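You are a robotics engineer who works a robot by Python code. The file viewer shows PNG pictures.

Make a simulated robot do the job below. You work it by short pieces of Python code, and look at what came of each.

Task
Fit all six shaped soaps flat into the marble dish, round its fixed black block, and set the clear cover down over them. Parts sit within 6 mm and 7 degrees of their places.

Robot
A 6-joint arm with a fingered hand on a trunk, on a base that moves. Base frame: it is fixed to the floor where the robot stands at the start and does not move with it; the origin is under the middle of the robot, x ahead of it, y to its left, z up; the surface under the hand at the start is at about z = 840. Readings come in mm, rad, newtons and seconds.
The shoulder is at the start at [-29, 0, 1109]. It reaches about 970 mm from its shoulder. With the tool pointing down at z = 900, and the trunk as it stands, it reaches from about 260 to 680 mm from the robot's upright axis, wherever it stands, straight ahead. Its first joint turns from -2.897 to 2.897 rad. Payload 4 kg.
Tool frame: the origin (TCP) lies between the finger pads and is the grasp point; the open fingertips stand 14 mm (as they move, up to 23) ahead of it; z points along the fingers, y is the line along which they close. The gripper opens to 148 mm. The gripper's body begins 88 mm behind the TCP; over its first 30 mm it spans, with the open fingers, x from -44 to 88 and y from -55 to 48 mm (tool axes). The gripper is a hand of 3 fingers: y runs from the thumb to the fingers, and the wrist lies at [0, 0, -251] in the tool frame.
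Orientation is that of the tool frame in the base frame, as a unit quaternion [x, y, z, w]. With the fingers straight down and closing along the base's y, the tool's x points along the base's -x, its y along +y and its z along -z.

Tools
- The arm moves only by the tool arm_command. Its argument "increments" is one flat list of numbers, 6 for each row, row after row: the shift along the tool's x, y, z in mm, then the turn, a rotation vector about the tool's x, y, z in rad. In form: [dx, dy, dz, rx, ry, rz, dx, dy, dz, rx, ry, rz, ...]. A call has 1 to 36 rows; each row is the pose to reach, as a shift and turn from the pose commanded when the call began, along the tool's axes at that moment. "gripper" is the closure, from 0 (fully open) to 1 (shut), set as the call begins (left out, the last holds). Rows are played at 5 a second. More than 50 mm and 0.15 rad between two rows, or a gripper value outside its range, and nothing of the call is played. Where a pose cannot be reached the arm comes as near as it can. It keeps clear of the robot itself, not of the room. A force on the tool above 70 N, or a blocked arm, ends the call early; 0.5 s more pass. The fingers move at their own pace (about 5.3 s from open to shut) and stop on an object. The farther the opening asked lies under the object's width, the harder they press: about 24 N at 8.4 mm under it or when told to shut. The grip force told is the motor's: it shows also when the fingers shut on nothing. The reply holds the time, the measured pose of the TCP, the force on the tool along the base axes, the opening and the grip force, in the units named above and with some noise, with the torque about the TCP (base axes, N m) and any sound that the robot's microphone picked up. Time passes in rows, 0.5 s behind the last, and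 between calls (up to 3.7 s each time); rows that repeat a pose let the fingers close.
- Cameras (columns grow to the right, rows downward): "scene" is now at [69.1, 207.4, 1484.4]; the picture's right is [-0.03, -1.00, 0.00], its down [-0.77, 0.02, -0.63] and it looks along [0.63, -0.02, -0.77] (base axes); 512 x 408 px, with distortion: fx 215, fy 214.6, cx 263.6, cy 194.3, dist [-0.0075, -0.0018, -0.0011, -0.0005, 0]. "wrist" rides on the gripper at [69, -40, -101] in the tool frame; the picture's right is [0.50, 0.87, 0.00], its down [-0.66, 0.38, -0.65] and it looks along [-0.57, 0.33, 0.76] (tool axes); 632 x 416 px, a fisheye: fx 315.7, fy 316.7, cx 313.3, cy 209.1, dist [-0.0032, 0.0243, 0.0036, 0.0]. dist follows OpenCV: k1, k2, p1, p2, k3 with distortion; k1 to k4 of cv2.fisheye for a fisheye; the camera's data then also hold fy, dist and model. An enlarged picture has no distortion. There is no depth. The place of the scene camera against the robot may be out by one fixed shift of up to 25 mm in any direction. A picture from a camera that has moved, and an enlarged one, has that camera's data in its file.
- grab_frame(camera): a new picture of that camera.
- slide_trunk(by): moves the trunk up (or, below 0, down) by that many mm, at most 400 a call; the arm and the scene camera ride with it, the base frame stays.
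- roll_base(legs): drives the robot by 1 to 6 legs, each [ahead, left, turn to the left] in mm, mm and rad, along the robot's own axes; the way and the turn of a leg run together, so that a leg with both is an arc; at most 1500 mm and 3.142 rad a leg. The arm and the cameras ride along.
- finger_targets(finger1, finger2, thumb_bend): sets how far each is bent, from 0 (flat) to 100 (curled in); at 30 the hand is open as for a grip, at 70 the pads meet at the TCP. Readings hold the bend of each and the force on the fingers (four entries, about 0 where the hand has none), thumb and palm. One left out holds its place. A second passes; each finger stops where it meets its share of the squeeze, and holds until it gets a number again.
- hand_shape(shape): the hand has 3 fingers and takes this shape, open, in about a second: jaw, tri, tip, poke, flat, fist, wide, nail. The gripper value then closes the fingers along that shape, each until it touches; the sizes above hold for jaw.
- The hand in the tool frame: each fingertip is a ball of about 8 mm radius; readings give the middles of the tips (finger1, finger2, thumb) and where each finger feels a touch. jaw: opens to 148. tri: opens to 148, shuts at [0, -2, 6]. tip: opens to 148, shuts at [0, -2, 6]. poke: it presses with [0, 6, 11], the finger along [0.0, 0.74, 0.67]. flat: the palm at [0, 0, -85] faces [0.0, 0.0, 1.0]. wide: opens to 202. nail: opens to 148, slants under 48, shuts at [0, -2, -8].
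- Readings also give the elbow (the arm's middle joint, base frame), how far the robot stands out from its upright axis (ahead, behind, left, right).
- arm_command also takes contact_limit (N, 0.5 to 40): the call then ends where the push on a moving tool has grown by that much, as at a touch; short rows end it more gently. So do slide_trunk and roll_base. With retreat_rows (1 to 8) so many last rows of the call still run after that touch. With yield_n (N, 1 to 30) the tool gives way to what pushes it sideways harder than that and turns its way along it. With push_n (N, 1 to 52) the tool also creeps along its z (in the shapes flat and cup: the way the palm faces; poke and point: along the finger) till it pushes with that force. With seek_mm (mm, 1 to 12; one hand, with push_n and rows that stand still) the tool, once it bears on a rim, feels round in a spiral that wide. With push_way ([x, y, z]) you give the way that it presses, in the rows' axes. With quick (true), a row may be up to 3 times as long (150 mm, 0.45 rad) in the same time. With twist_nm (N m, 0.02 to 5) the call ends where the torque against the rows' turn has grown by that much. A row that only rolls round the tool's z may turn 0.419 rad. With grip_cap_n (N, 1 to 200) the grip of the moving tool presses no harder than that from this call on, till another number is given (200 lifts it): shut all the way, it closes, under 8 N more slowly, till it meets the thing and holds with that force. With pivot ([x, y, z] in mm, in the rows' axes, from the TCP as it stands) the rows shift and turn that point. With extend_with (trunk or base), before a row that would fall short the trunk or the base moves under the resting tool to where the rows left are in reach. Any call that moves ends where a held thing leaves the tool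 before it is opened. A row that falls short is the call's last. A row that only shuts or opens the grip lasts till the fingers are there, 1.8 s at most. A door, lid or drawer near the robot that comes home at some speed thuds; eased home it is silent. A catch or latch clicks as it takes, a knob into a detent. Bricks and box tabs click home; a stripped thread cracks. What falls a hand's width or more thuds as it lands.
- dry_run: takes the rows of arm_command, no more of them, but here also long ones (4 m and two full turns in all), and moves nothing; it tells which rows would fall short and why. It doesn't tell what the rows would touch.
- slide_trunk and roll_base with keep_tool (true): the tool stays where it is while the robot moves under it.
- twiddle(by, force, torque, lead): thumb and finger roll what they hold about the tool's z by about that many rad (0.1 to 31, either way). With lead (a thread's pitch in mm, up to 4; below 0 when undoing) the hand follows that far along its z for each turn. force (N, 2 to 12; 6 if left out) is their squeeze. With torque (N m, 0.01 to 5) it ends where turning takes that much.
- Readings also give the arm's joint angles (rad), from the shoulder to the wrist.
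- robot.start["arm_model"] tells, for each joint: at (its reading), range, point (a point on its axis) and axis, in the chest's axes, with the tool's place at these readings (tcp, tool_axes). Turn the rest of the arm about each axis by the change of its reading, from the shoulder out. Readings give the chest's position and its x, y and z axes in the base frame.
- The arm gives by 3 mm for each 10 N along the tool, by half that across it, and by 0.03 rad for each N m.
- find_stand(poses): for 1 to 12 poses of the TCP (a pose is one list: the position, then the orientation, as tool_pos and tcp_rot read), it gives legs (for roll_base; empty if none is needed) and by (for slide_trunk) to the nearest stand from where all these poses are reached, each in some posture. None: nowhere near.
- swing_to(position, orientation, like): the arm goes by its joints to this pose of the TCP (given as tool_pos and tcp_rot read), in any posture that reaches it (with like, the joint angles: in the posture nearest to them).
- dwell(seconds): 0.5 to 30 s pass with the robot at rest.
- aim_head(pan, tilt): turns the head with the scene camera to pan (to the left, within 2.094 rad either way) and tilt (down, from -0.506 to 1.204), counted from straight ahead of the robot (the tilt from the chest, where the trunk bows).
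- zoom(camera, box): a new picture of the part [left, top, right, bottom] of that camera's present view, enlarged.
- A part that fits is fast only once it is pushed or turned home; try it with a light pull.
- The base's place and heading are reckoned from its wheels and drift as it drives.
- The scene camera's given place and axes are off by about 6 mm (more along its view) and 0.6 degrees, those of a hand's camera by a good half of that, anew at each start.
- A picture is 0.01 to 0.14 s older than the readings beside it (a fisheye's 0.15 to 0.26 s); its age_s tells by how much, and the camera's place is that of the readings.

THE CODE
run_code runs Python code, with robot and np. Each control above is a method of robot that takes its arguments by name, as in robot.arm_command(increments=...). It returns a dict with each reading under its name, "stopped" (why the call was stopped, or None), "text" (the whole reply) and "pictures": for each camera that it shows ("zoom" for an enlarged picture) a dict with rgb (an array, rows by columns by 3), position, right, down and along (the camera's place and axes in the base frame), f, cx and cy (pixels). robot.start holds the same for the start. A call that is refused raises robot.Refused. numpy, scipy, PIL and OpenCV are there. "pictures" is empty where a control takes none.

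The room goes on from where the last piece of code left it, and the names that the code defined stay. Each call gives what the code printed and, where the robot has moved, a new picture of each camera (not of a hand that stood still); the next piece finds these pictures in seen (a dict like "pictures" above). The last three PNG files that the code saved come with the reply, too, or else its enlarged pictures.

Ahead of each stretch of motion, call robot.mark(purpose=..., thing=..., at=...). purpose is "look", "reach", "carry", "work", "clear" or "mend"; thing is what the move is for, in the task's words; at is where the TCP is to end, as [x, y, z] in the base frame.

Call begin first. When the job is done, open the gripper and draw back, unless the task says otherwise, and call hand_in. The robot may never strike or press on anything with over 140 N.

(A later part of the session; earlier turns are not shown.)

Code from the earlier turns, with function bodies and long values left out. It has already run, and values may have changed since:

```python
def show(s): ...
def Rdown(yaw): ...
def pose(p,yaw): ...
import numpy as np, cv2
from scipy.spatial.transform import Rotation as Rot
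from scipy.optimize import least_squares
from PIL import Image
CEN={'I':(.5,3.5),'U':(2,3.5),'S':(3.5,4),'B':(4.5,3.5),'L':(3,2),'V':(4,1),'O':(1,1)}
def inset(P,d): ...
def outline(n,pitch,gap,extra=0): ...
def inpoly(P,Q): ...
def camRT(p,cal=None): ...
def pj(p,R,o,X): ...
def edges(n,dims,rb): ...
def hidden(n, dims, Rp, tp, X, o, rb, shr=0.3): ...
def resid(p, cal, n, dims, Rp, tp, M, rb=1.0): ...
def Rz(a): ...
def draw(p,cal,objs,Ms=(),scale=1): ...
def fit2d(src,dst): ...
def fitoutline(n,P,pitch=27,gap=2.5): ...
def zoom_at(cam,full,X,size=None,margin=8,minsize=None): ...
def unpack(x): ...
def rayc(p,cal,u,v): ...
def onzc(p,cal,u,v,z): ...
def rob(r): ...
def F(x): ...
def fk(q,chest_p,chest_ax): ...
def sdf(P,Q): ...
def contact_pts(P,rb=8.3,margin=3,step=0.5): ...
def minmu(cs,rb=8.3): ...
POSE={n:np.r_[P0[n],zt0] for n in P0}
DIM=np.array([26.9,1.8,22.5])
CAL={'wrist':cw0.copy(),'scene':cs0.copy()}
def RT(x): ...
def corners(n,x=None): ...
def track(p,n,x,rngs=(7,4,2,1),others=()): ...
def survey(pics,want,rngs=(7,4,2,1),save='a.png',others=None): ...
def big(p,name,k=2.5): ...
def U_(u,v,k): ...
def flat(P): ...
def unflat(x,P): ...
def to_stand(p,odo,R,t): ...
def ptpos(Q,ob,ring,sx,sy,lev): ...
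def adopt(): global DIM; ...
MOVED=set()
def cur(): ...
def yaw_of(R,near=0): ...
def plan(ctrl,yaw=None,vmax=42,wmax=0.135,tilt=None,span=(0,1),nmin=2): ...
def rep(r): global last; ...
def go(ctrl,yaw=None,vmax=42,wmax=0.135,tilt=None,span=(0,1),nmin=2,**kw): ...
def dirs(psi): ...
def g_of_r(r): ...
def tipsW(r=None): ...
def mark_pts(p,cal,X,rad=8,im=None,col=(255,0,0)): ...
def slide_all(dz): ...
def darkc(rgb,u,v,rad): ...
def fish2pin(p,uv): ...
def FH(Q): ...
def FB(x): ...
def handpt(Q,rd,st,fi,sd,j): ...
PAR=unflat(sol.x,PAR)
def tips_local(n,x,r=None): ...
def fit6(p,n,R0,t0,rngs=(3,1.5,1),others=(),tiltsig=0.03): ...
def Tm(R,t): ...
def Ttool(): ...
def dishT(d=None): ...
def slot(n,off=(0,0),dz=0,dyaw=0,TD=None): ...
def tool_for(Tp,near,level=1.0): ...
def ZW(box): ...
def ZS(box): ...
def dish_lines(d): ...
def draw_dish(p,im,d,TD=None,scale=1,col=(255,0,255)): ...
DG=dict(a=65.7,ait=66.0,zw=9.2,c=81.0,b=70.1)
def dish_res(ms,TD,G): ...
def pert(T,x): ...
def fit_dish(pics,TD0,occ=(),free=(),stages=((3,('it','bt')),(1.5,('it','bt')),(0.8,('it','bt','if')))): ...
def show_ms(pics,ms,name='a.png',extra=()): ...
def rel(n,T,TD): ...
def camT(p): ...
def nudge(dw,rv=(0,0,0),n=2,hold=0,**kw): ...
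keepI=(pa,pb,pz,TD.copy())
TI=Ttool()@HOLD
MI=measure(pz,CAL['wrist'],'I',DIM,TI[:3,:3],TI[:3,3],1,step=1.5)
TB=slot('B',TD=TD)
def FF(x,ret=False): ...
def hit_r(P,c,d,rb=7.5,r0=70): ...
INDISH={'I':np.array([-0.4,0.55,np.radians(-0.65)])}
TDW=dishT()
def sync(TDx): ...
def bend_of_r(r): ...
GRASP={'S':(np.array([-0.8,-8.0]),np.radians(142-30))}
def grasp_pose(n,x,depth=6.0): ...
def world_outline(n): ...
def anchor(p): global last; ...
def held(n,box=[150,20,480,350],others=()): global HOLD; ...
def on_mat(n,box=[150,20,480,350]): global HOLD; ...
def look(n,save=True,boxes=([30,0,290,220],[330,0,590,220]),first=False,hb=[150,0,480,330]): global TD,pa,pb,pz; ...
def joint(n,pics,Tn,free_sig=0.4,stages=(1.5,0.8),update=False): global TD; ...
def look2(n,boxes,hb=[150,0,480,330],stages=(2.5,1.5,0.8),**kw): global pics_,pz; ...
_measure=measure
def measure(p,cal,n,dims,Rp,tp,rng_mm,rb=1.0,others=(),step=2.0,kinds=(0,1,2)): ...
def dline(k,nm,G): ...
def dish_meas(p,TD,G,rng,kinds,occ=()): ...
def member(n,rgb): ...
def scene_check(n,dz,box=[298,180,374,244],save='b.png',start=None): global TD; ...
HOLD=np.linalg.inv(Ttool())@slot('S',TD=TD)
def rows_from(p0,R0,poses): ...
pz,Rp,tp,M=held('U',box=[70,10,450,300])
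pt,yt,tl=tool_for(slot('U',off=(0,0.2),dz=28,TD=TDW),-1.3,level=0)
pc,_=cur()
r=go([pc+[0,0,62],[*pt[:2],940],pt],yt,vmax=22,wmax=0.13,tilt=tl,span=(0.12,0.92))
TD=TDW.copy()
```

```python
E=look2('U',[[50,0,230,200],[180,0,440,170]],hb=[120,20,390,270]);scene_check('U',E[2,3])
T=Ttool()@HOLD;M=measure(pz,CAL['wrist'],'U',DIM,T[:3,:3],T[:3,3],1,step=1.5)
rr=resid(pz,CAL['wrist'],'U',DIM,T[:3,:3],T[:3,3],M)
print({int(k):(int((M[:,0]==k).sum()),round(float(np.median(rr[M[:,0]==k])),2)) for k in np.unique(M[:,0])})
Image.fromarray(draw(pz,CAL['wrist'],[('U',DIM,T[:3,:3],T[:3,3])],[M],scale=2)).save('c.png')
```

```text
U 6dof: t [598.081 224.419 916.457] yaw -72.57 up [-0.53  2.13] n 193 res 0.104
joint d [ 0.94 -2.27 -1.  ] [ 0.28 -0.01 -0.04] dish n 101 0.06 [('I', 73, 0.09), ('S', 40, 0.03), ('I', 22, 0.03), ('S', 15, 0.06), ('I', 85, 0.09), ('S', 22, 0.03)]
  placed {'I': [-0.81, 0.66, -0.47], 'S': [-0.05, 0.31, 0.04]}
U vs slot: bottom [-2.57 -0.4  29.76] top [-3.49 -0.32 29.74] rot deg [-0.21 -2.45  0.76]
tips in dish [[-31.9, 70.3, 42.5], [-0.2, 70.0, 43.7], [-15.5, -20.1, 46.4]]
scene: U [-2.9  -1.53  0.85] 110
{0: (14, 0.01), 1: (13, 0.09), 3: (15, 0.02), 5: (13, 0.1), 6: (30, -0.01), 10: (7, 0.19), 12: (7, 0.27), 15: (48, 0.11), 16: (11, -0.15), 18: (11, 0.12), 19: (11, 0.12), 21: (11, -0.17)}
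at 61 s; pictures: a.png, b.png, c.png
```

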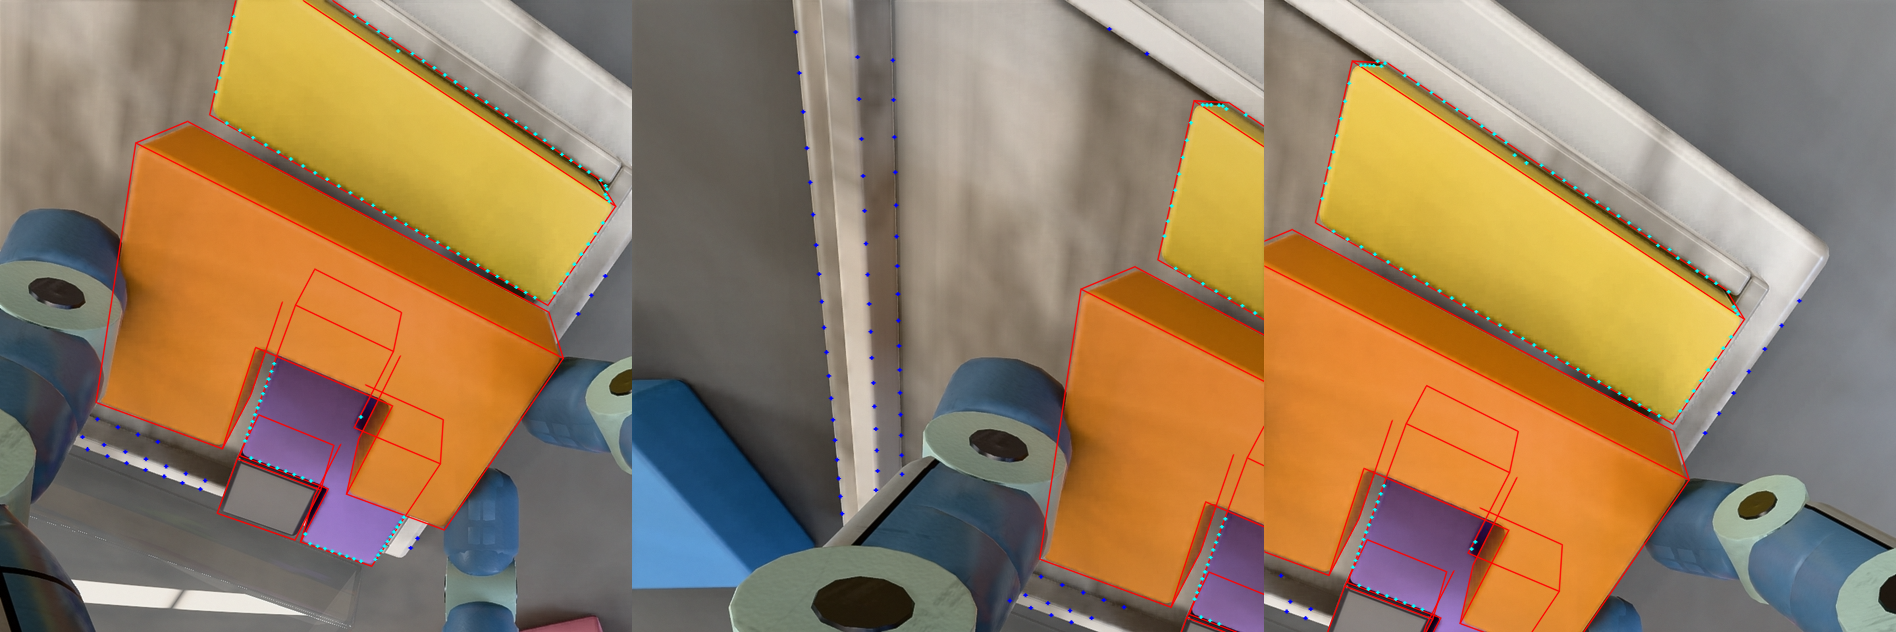

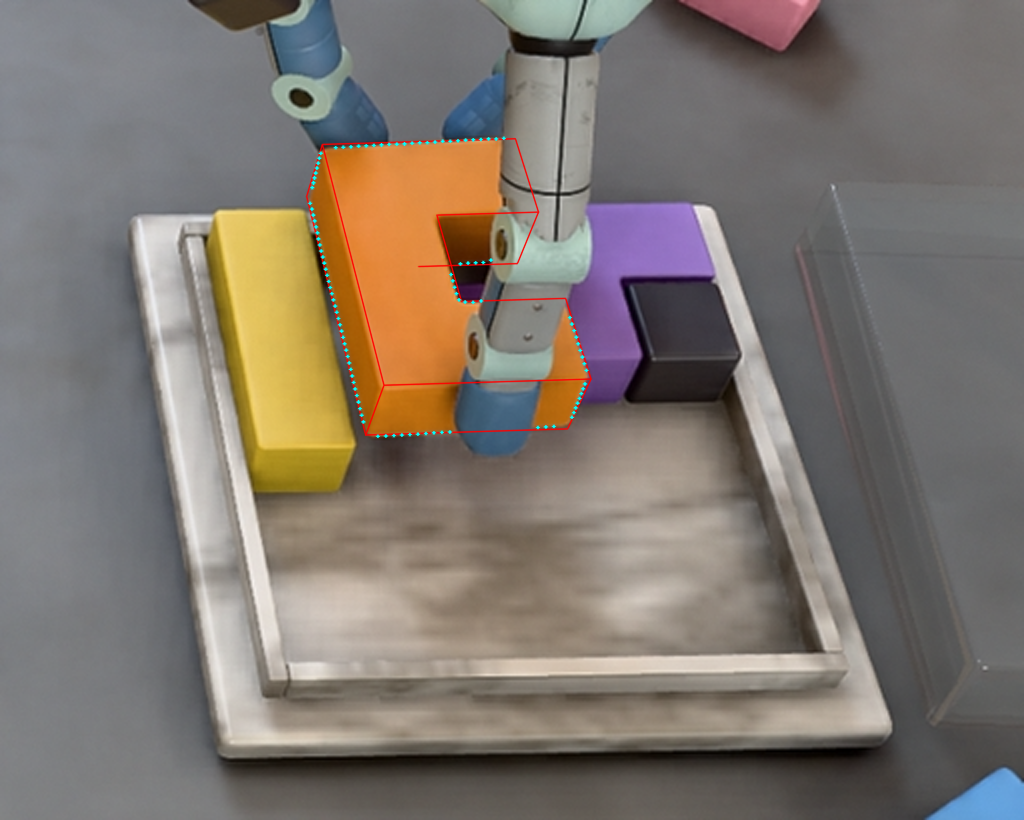

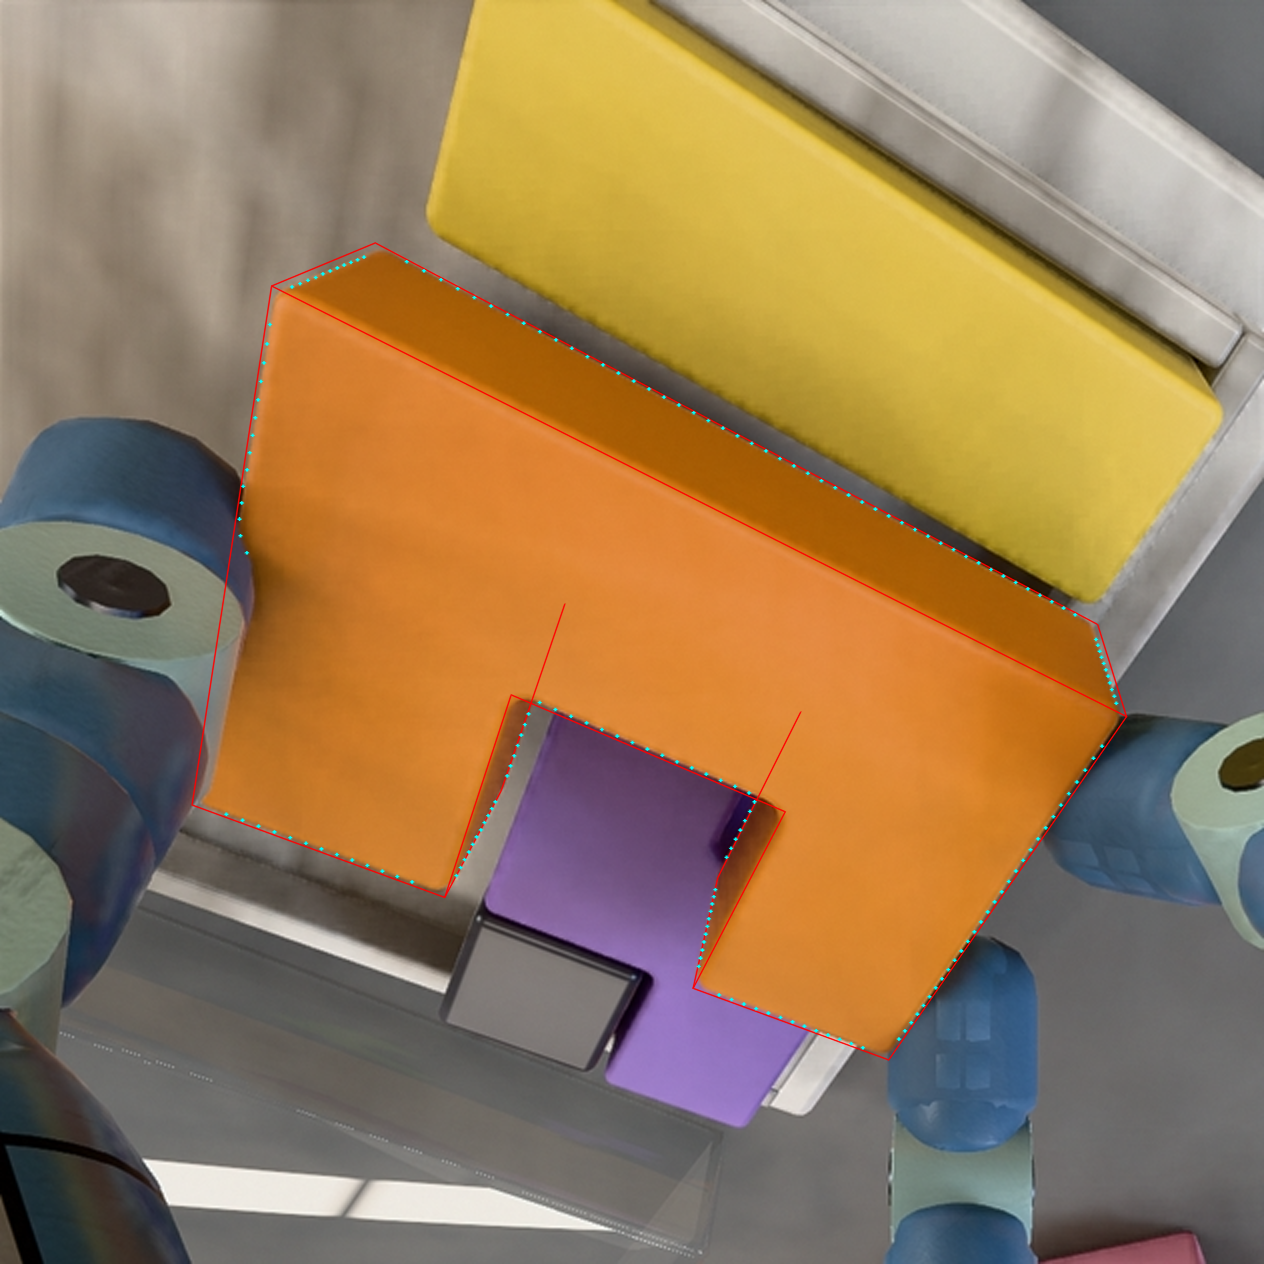

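```python
TU=Ttool()@HOLD
o_={m:slot(m,off=v[:2],dyaw=v[2],TD=TD) for m,v in {**INDISH,'B':np.zeros(3)}.items()}
al=[(m,A[:3,:3],A[:3,3]) for m,A in o_.items()]+[('U',TU[:3,:3],TU[:3,3])]
ms=sum([dish_meas(p,TD,DG,0.8,('it','bt','if'),al) for p in pics_],[])
Ms=[(p,m,measure(p,CAL['wrist'],m,DIM,o_[m][:3,:3],o_[m][:3,3],1.2,others=[(a,DIM,b,c) for a,b,c in al if a!=m],kinds=(0,2))) for p in pics_ for m in 'IS']
MU=M
pa0,pb0,pz0,TD0_=keepI
ms0=sum([dish_meas(p,TD0_,DG,0.8,('it','bt','if'),[('I',TI[:3,:3],TI[:3,3]),('B',TB[:3,:3],TB[:3,3])]) for p in (pa0,pb0,pz0)],[])
def FF(x,ret=False):
    T=pert(TD,x[:6]);D=x[6:9];rb=x[9];G={**DG,'ait':x[10],'zw':x[11],'c':x[12]};T0=pert(TD0_,x[25:31])
    sl=lambda T,n,o:T@Tm(Rz(o[2]),[(CEN[n][0]-2.5)*D[0]+o[0],(CEN[n][1]-2.5)*D[0]+o[1],D[2]])
    A={'I':sl(T,'I',x[13:16]),'S':sl(T,'S',x[16:19])};U=pert(TU,x[19:25]);A0=sl(T0,'I',x[13:16])
    r=[dish_res(ms,T,G),dish_res(ms0,T0,G),resid(pz,CAL['wrist'],'U',D,U[:3,:3],U[:3,3],MU,rb),resid(pz0,CAL['wrist'],'I',D,A0[:3,:3],A0[:3,3],MI,rb)]+[resid(p,CAL['wrist'],m,D,A[m][:3,:3],A[m][:3,3],Mx,rb) for p,m,Mx in Ms]
    if ret: return r,T,U
    return np.r_[rob(np.concatenate(r)/0.08),(D[2]-21.6)/0.15]
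sol=least_squares(FF,np.r_[np.zeros(6),DIM,1.2,65.8,9,81.4,INDISH['I'],INDISH['S'],np.zeros(12)],x_scale='jac');X_=sol.x
print('dims',X_[6:13],'I',X_[13:16]*[1,1,57.3],'S',X_[16:19]*[1,1,57.3],'dU',X_[19:25],'dT',X_[:6]);r_,T_,U_T=FF(X_,True);print([(len(r),round(float(np.median(np.abs(r))),3)) for r in r_])
```

```text
dims [25.873  0.975 22.4    2.005 65.748  9.027 81.349] I [-0.604  0.493 -0.688] S [ 0.133  0.219 -0.216] dU [-0.083  0.223  0.645 -0.006 -0.001 -0.001] dT [ 0.126  0.362 -0.05  -0.005  0.004  0.   ]
[(101, 0.04), (113, 0.071), (191, 0.03), (134, 0.022), (59, 0.03), (53, 0.02), (24, 0.034), (18, 0.027), (66, 0.027), (29, 0.022)]
at 61 s; pictures: none, as the robot has not moved
```

```python
DIM=X_[6:9].copy();RB=2.0;DG.update(ait=X_[10],zw=X_[11],c=X_[12]);INDISH['I']=X_[13:16].copy();INDISH['S']=X_[16:19].copy()
_resid=resid
def resid(p,cal,n,dims,Rp,tp,M,rb=None): return _resid(p,cal,n,dims,Rp,tp,M,RB)
def measure(p,cal,n,dims,Rp,tp,rng_mm,rb=None,others=(),step=2.0,kinds=(0,1,2)):
    oth=list(others)
    if np.linalg.norm(tp[:2]-TD[:2,3])<100:
        if tp[2]-TD[2,3]<dims[2]+8: kinds=(0,2) if p['cam']=='wrist' else kinds
        for k in range(4):
            T=TD@Tm(Rz(k*np.pi/2),[0,0,9.5]);oth.append(('W',(1,0,9.5),T[:3,:3],T[:3,3]))
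    return _measure(p,cal,n,dims,Rp,tp,rng_mm,RB,oth,step,kinds)
UB=dict(boxes=[[50,0,230,200],[180,0,440,170]],hb=[120,20,390,270])
E=look2('U',**UB);scene_check('U',E[2,3],save=None);scene_check('I',0,save=None);scene_check('S',0,save=None)
pt,yt,tl=tool_for(slot('U',off=(-0.15,0.25),dyaw=np.radians(-0.3),dz=24.5,TD=TD),-1.3,level=1);print(pt,np.degrees(yt),np.degrees(tl),cur()[0])
r=go([pt],yt,vmax=3,tilt=tl,nmin=3)
E=look2('U',**UB);scene_check('U',E[2,3])
```

```text
U 6dof: t [597.995 224.638 917.102] yaw -72.61 up [-0.56  2.45] n 179 res 0.026
joint d [ 0.11  0.06 -0.14] [ 0.09  0.18 -0.03] dish n 102 0.03 [('I', 44, 0.02), ('S', 38, 0.02), ('I', 17, 0.02), ('S', 14, 0.03), ('I', 49, 0.02), ('S', 23, 0.02)]
  placed {'I': [-0.95, 0.57, -0.66], 'S': [-0.08, 0.36, -0.15]}
U vs slot: bottom [-2.61 -0.6  29.89] top [-3.65 -0.59 29.87] rot deg [-0.03 -2.65  0.75]
tips in dish [[-31.9, 70.0, 43.0], [-0.2, 69.7, 44.1], [-15.3, -20.4, 46.5]]
scene: U [-3.13 -1.86  0.9 ] 107
scene: I [-1.17  0.3  -0.5 ] 25
scene: S [0.28 0.32 0.23] 44
[634.285 228.719 909.399] -75.36199566260382 [ 2.51   0.558 -0.   ] [632.387 232.357 914.88 ]
t 61.7 stop None pos [634.7 229.1 908.5] yaw -75.21 tilt [2.48 0.4  0.  ] F [-0.4, 0.1, -0.7] w 76.8 grip 4.7
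  bend [64.0, 65.0, 36.0] ff [0.9, 4.3, 0.0, 0.0, 4.9, 0.1] tips [[17.9, 9.2, 7.1], [-13.8, 9.4, 6.1], [-0.1, -80.9, 3.3]] q [0.052, 0.564, 0.0, 1.613, 0.068, 0.815, -0.063] chest [72.3, 76.9, 1112.8]
   {'touch': [[16.8, 1.4, 7.4], [-13.6, 3.0, 6.5], [-0.4, -74.0, 0.7]], "joints allow a turn about the tool's z of": [2.967, -2.967]}
  rows 4 aim [634.285 228.719 909.399] -75.36
U 6dof: t [599.806 222.128 911.747] yaw -73.60 up [0.04 0.04] n 177 res 0.022
joint d [0.11 0.48 1.01] [0.44 0.26 0.12] dish n 91 0.05 [('I', 42, 0.03), ('S', 42, 0.02), ('I', 19, 0.03), ('S', 12, 0.01), ('I', 50, 0.03), ('S', 22, 0.02)]
  placed {'I': [-0.79, 0.57, -0.62], 'S': [0.01, 0.36, -0.13]}
U vs slot: bottom [-0.31  0.28 23.42] top [-0.51  0.25 23.42] rot deg [ 0.07 -0.52 -0.35]
tips in dish [[-28.2, 71.1, 37.3], [3.5, 70.2, 37.2], [-13.3, -19.6, 39.8]]
scene: U [-0.3   0.22 -0.14] 100
at 62 s; pictures: scene, wrist, a.png, b.png
```

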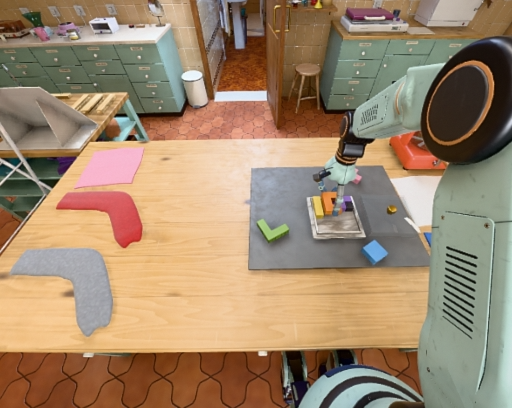

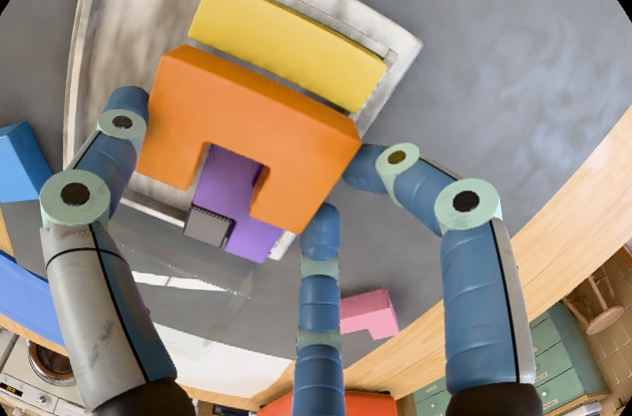

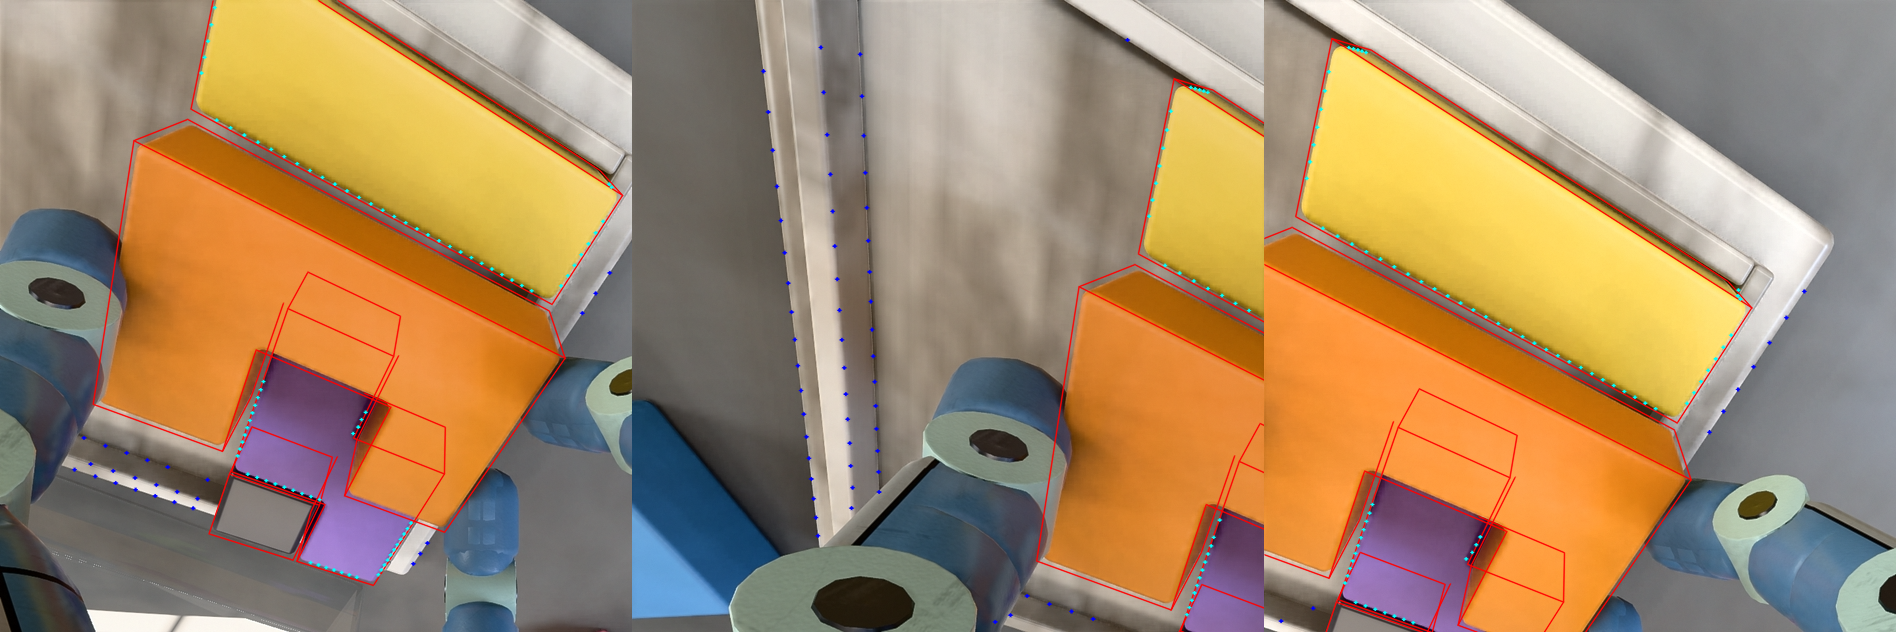

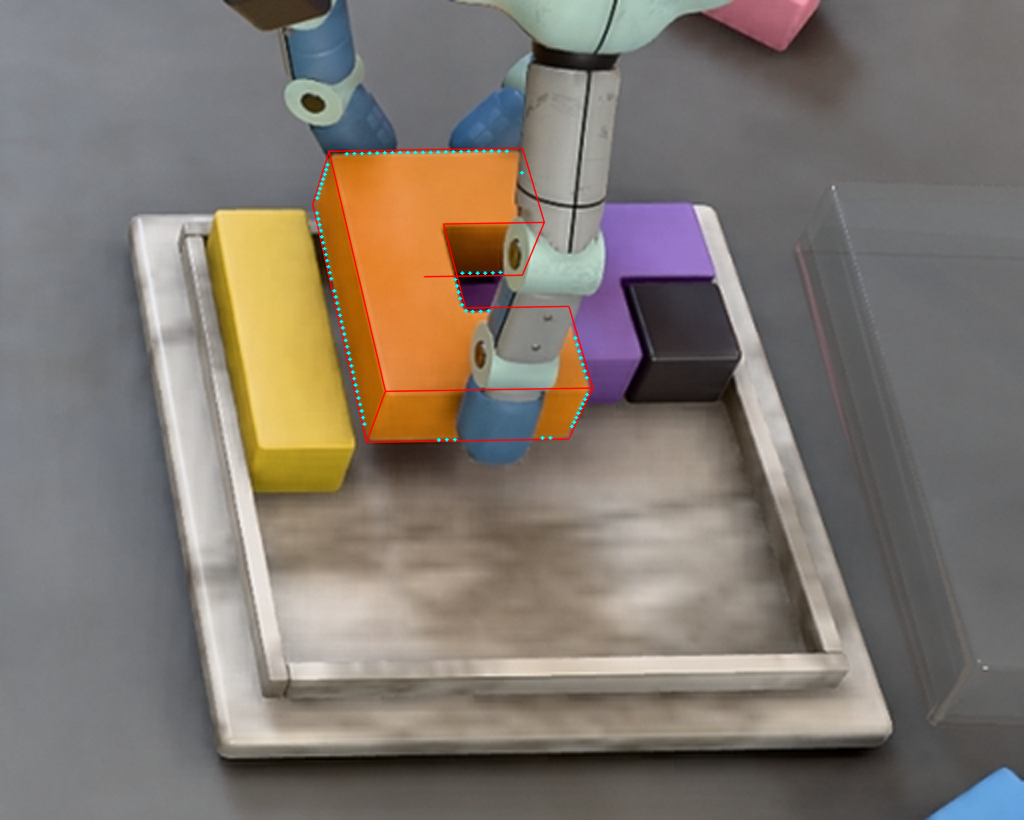

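```python
r=nudge(0.5*(TD[:3,2]+[0,0,1])*-21,n=9,contact_limit=2.5)
E=look2('U',**UB);scene_check('U',E[2,3])
```

```text
t 64.1 stop stopped in row 9: the force on the tool changed by as much as was asked; the commanded pose now lies on the row's line, as far along as the tool got pos [632.8 227.7 890.1] yaw -75.21 tilt [2.48 0.4  0.  ] F [0.0, -0.4, 1.2] w 76.3 grip 5.4
  bend [65.0, 65.0, 36.0] ff [1.2, 5.9, 0.0, 0.0, 4.6, 0.0] tips [[15.2, 9.3, 6.5], [-13.8, 9.4, 6.1], [-0.1, -80.9, 3.3]] q [0.051, 0.592, 0.0, 1.625, 0.07, 0.775, -0.065] chest [72.1, 76.8, 1112.8]
   {'touch': [[15.2, 2.5, 7.0], [-13.3, 4.4, 9.0], [0.2, -73.8, 1.3]], "joints allow a turn about the tool's z of": [2.967, -2.793], 'stopped in row 9': "the force on the tool changed by as much as was asked; the commanded pose now lies on the row's line, as far along as the tool got"}
U 6dof: t [598.72  221.612 892.942] yaw -73.69 up [ 0.13 -0.03] n 101 res 0.016
joint d [-0.28 -0.1   0.77] [ 0.02  0.11 -0.18] dish n 76 0.07 [('I', 39, 0.01), ('S', 31, 0.05), ('I', 20, 0.01), ('S', 13, 0.11), ('I', 48, 0.01), ('S', 17, 0.05)]
  placed {'I': [-0.97, 0.62, -0.66], 'S': [-0.16, 0.24, -0.29]}
U vs slot: bottom [-0.07 -0.63  3.93] top [-0.06 -0.63  3.93] rot deg [-0.01  0.01 -0.26]
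tips in dish [[-25.3, 70.2, 18.4], [3.7, 69.4, 17.6], [-12.8, -20.4, 20.4]]
scene: U [-0.16 -0.84  0.43] 64
at 64 s; pictures: scene, wrist, a.png, b.png
```

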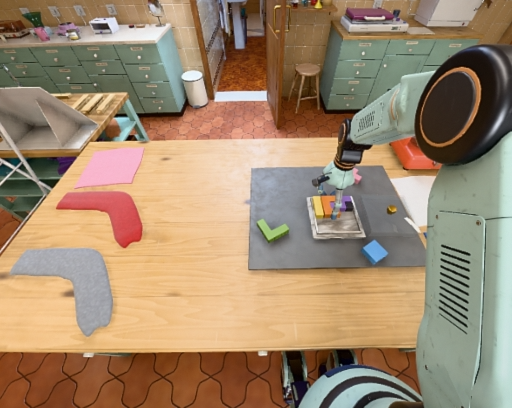

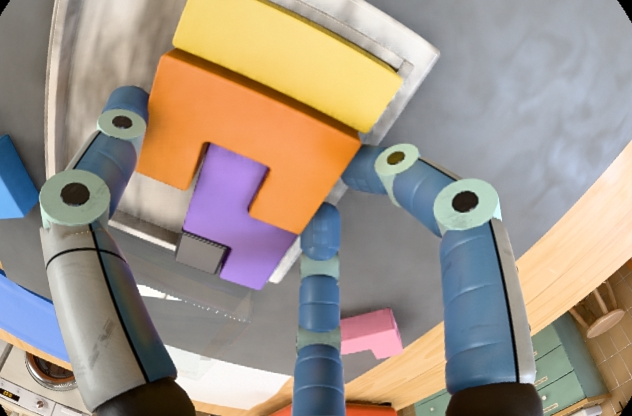

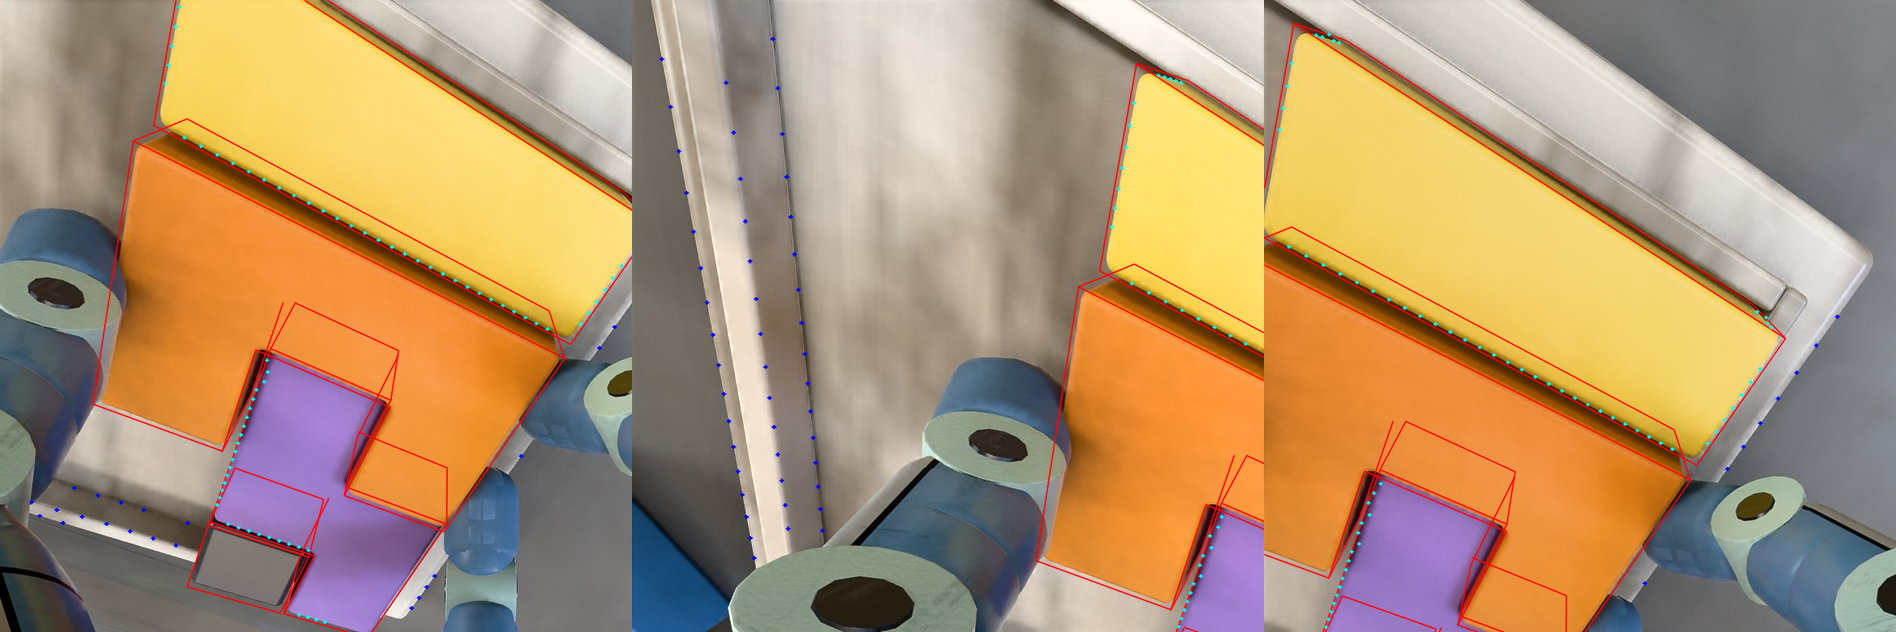

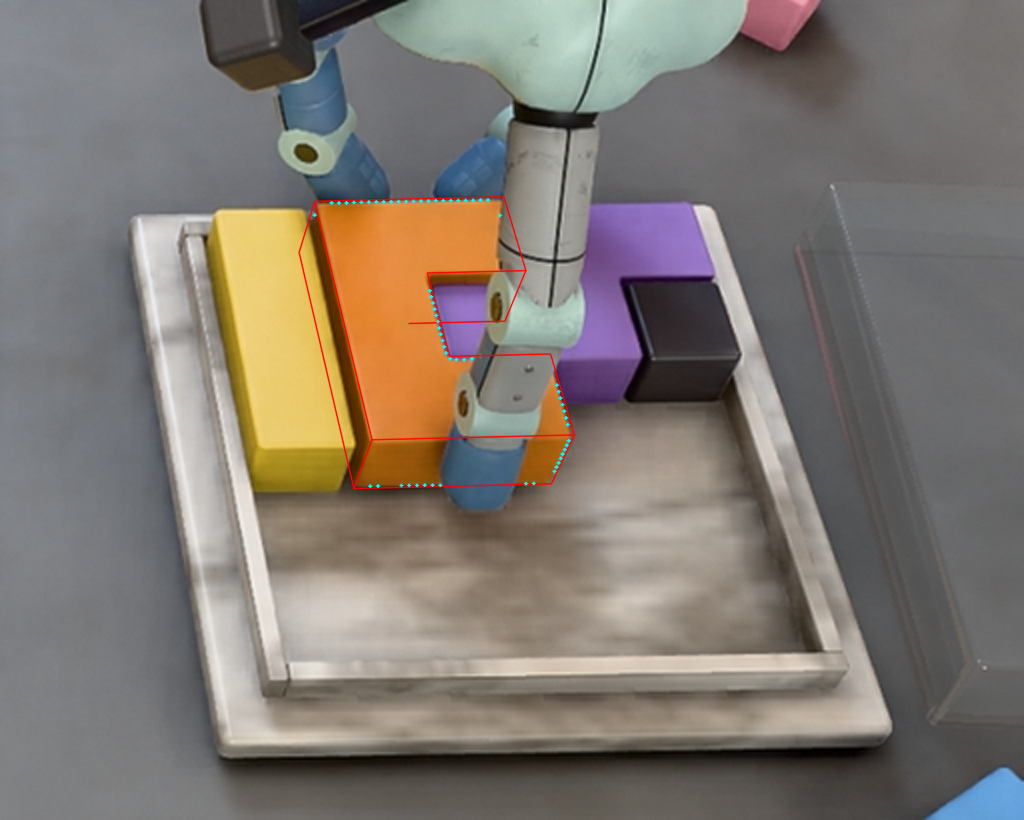

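```python
pc,_=cur()
robot.mark(purpose='clear',thing='orange U soap',at=(pc+[0,0,40]).tolist())
r=robot.finger_targets(finger1=56.5,finger2=56.5);rep(r)
r=robot.finger_targets(thumb_bend=31);rep(r)
HOLD=np.linalg.inv(Ttool())@slot('U',TD=TD)
E=look2('U',free_sig=1.0,**UB);scene_check('U',0)
```

```text
t 65.4 stop None pos [632.7 227.8 890.1] yaw -75.21 tilt [2.46 0.56 0.  ] F [-0.5, -0.1, 1.2] w 85.3 grip 0.9
  bend [58.0, 59.0, 36.0] ff [0.1, 1.1, 0.0, 0.0, 0.2, 0.1] tips [[25.5, 16.0, 6.7], [-23.8, 15.4, 7.0], [-0.1, -80.9, 3.3]] q [0.051, 0.592, 0.0, 1.625, 0.072, 0.777, -0.066] chest [72.1, 76.9, 1112.8]
   {'mean force': [-0.41, 0.02, 0.37], 'touch': [None, [-25.2, 10.4, 15.2], None]}
t 66.7 stop None pos [633.  227.8 889.6] yaw -75.21 tilt [2.3  0.54 0.  ] F [0.3, 0.8, 0.2] w 92.9 grip 0.1
  bend [56.0, 56.0, 31.0] ff [0.0, 0.0, 0.1, 0.1, 0.1, 0.0] tips [[28.4, 17.8, 7.5], [-27.6, 17.5, 7.1], [-0.7, -86.7, 4.2]] q [0.052, 0.593, 0.0, 1.623, 0.072, 0.778, -0.066] chest [72.3, 76.9, 1112.8]
   {'mean force': [-0.77, -0.38, 1.21]}
U 6dof: t [600.282 222.035 889.227] yaw -73.90 up [-0.17  0.01] n 80 res 0.012
joint d [0.39 0.4  0.33] [0.01 0.06 0.12] dish n 89 0.05 [('I', 39, 0.0), ('S', 28, 0.02), ('I', 20, 0.01), ('S', 3, 0.05), ('I', 48, 0.01), ('S', 15, 0.02)]
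  placed {'I': [-1.22, 0.68, -0.64], 'S': [-0.12, -0.08, -0.33]}
U vs slot: bottom [ 0.35  0.64 -0.12] top [ 0.32  0.55 -0.12] rot deg [ 0.21 -0.09 -0.59]
tips in dish [[-38.5, 79.2, 18.0], [17.4, 77.1, 16.0], [-12.7, -26.2, 19.8]]
scene: U [ 0.56  0.37 -0.33] 64
at 67 s; pictures: scene, wrist, a.png, b.png
```

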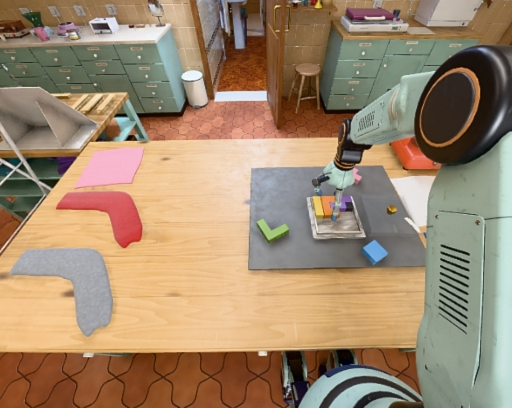

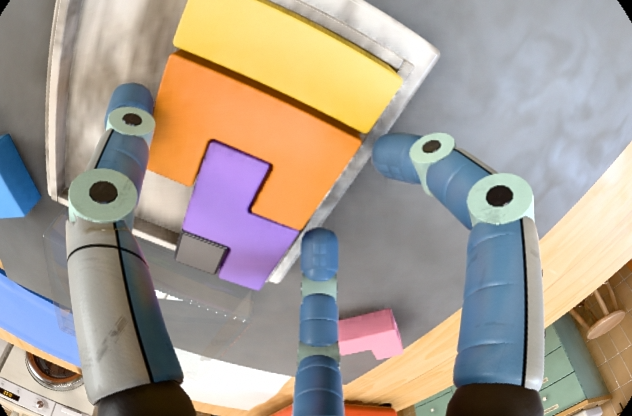

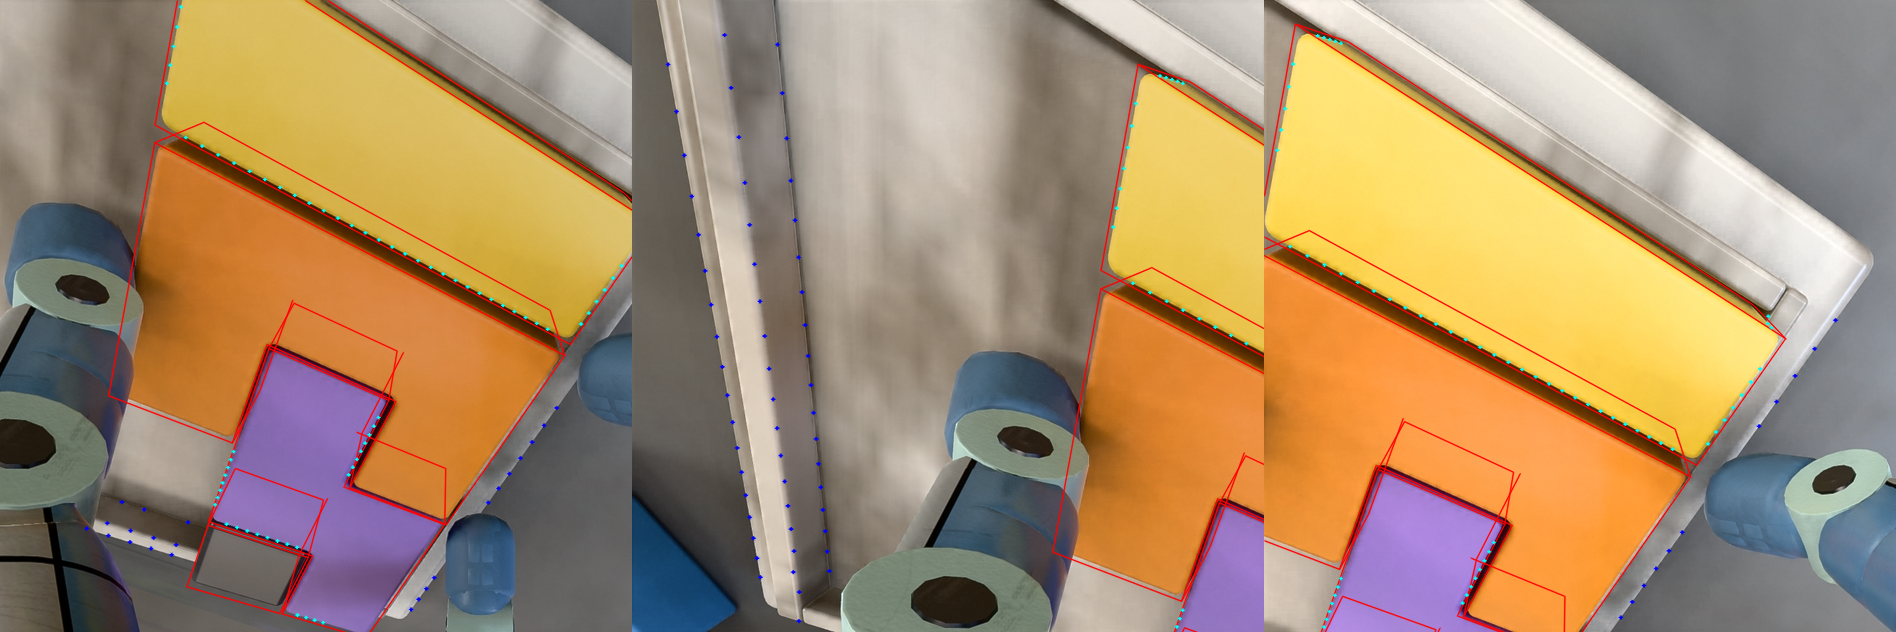

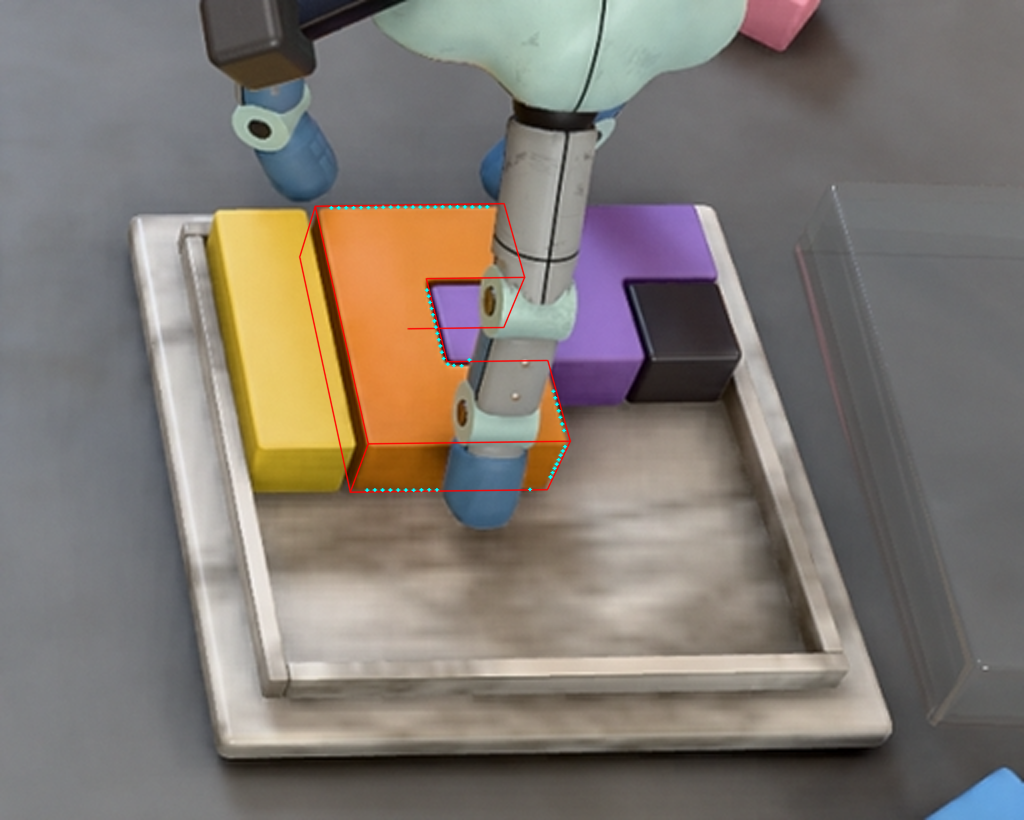

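```python
INDISH['U']=np.array([0.4,0.5,np.radians(-0.5)]);INDISH['S']=np.array([0.3,-0.1,np.radians(-0.3)]);INDISH['I']=np.array([-0.8,0.55,np.radians(-0.65)]);MOVED.add('U')
POSE['O'][2]=2.39-np.pi;POSE['O'][3]=876
GRASP['O']=(np.array([-21.0,0.0]),np.pi/2)
pg,yg=grasp_pose('O',POSE['O']+[-1.2,0.5,0,0],depth=5);print(pg,np.degrees(yg))
cv_=PAR['cover'];Pc=np.array([[-1,-1],[1,-1],[1,1],[-1,1]])*75@Rz(cv_[2])[:2,:2].T+cv_[:2]
print('to cover',sdf(Pc,pg[:2]+dirs(yg)*np.array([[48],[48],[87]]))[0])
pc,_=cur();ctrl=[pc+[0,0,62],[*pg[:2],945],pg+[0,0,26]]
rows,_=plan(ctrl,yg,vmax=30,wmax=0.14,span=(0.12,0.95))
txt=robot.dry_run(increments=rows)['text'];print(txt)
_,R_=cur();A=np.array(rows).reshape(-1,6)
print(np.array([pc+R_.apply(a[:3]+Rot.from_rotvec(a[3:]).apply([0,-87,4])) for a in A]).round(0).tolist())
if txt.startswith('every'):
    robot.mark(purpose='reach',thing='blue square soap',at=pg.tolist())
    r=go(ctrl,yg,vmax=30,wmax=0.14,span=(0.12,0.95))
    r=robot.finger_targets(thumb_bend=43.5);rep(r)
    x=on_mat('O',box=[110,10,450,300])
```

```text
[462.509  94.835 877.1  ] 46.93691303626676
to cover [117.154  78.402  19.747]
every row is in reach
fingertips at the last pose, as now bent (base frame): [[431.0, 86.0, 895.0], [468.0, 128.0, 895.0], [526.0, 35.0, 898.0]]
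[[549.0, 208.0, 890.0], [549.0, 207.0, 897.0], [546.0, 205.0, 909.0], [539.0, 196.0, 923.0], [532.0, 179.0, 932.0], [526.0, 160.0, 938.0], [522.0, 142.0, 941.0], [520.0, 125.0, 942.0], [519.0, 110.0, 943.0], [520.0, 96.0, 944.0], [522.0, 84.0, 944.0], [524.0, 74.0, 943.0], [527.0, 65.0, 943.0], [530.0, 58.0, 942.0], [532.0, 52.0, 941.0], [534.0, 47.0, 939.0], [535.0, 43.0, 936.0], [534.0, 41.0, 932.0], [532.0, 39.0, 926.0], [529.0, 37.0, 919.0], [527.0, 36.0, 909.0], [526.0, 35.0, 902.0], [526.0, 35.0, 899.0]]
t 71.8 stop None pos [462.9  94.5 901.4] yaw 46.67 tilt [0.11 0.05 0.  ] F [0.6, -1.6, -0.2] w 92.4 grip 0.1
  bend [56.0, 56.0, 31.0] ff [0.1, 0.1, 0.0, 0.0, 0.0, 0.0] tips [[29.2, 17.0, 6.2], [-29.6, 16.8, 6.5], [-0.7, -86.7, 4.2]] q [0.279, 0.232, 0.0, 2.299, 0.094, 0.471, -2.452] chest [72.3, 76.9, 1112.8]
   {"joints allow a turn about the tool's z of": [5.411, -0.524]}
  rows 23 aim [462.509  94.835 903.1  ] 46.94
t 73.1 stop None pos [462.8  94.3 901.6] yaw 46.67 tilt [ 0.15 -0.06  0.  ] F [0.5, 0.4, -0.3] w 75.3 grip 0.1
  bend [56.0, 56.0, 42.0] ff [0.1, 0.1, 0.0, 0.0, 0.0, 0.0] tips [[29.2, 17.0, 6.2], [-29.6, 16.8, 6.5], [1.0, -69.0, 6.8]] q [0.279, 0.232, 0.0, 2.299, 0.096, 0.473, -2.452] chest [72.2, 76.9, 1112.8]
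   {'mean force': [-0.05, 0.09, 0.03]}
O [477.549  78.903  -0.751 876.303] moved [-1.502 -1.093  0.024  0.303] 99 0.099
tips in piece frame [[-38.9, -28.9, 19.5], [-38.4, 29.9, 19.2], [47.3, -1.2, 18.7]] dist [13.962 13.736 21.876]
at 73 s; pictures: scene, wrist, a.png
```

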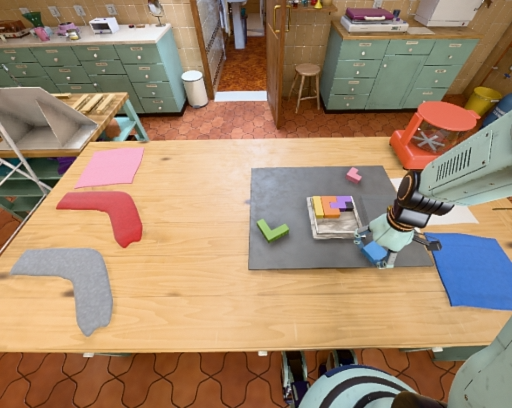

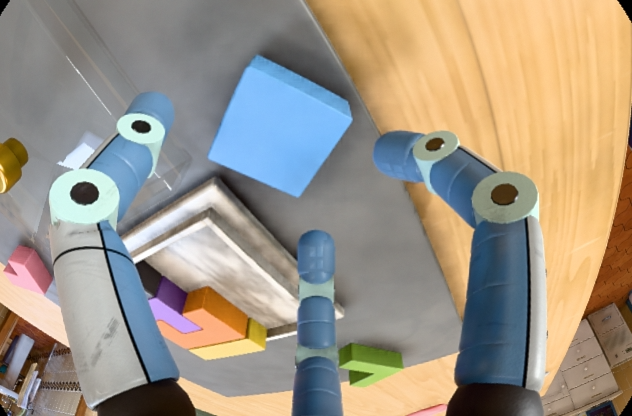

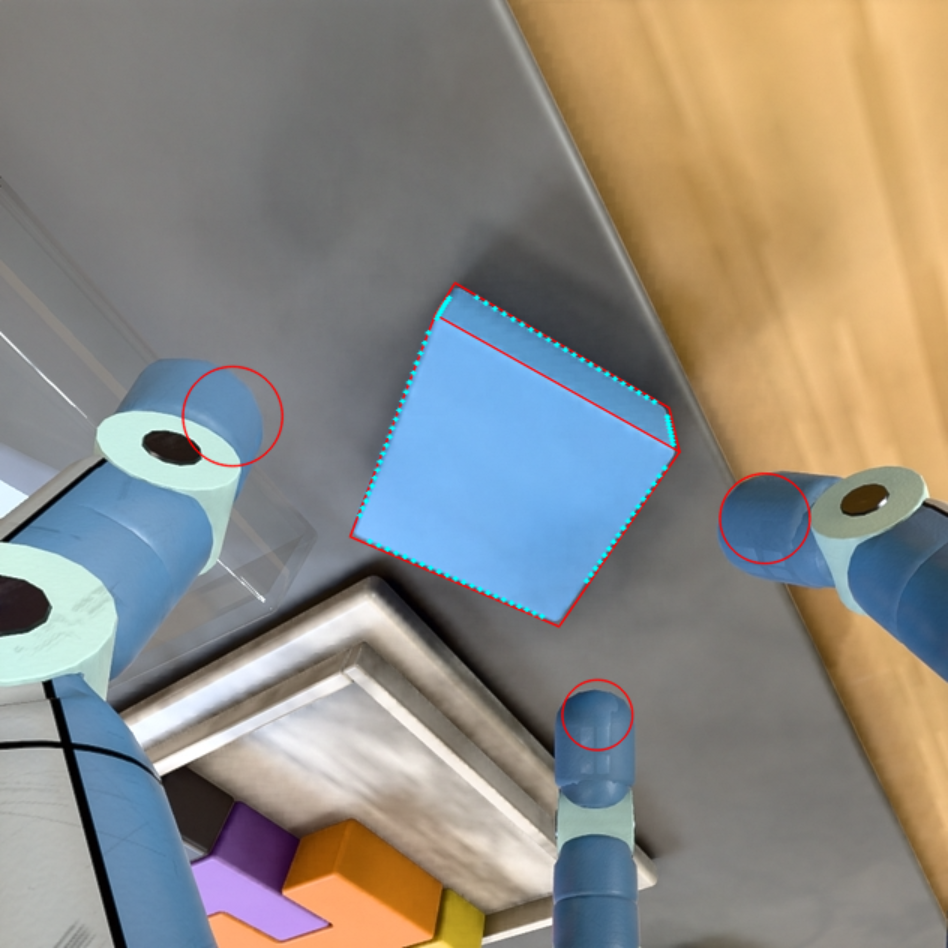

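```python
pg,yg=grasp_pose('O',x,depth=4.8);print(pg,np.degrees(yg),cur()[0])
r=go([pg+[0,0,12],pg],yg,vmax=8,contact_limit=5)
x=on_mat('O',box=[110,10,450,300])
R_,t_=RT(x);dep=((tipsW()-t_)@R_)[:,2]
if r['stopped'] is None and -7.5<dep.mean()<-3.8:
    r=robot.finger_targets(finger1=65.5,finger2=65.5,thumb_bend=bend_of_r(47));rep(r)
```

```text
[462.201  93.235 877.603] 46.96044311862329 [461.819  93.867 901.969]
t 74.8 stop None pos [461.9  94.5 877. ] yaw 47.03 tilt [ 0.16  0.2  -0.  ] F [-0.4, 0.0, -0.4] w 65.0 grip 0.1
  bend [56.0, 56.0, 45.0] ff [0.0, 0.0, 0.0, 0.0, 0.1, 0.1] tips [[29.2, 17.0, 6.2], [-29.6, 16.8, 6.5], [0.0, -57.8, 5.7]] q [0.278, 0.295, 0.0, 2.304, 0.11, 0.405, -2.475] chest [72.2, 76.9, 1112.8]
   {"joints allow a turn about the tool's z of": [5.411, -0.524]}
  rows 5 aim [462.201  93.235 877.603] 46.96
O [478.48   78.051  -0.753 875.969] moved [ 0.93  -0.851 -0.104 -0.334] 104 0.056
tips in piece frame [[-39.0, -28.9, -4.1], [-39.0, 29.9, -4.5], [35.7, 0.6, -3.9]] dist [14.055 14.368 10.306]
t 76.0 stop None pos [461.8  94.5 877.3] yaw 47.03 tilt [ 0.16  0.2  -0.  ] F [-0.3, 0.5, 0.4] w 52.7 grip 3.0
  bend [59.0, 58.0, 48.0] ff [1.7, 1.8, 0.0, 0.0, 3.2, 0.0] tips [[22.6, 15.6, 9.4], [-23.3, 14.8, 9.0], [-0.1, -49.1, 6.3]] q [0.278, 0.295, 0.0, 2.304, 0.11, 0.407, -2.477] chest [72.2, 76.9, 1112.8]
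   {'mean force': [0.32, -0.11, 0.53], 'touch': [[22.8, 7.7, 9.1], [-23.8, 8.5, 8.5], [0.2, -43.4, 5.6]]}
at 76 s; pictures: scene, wrist, a.png
```

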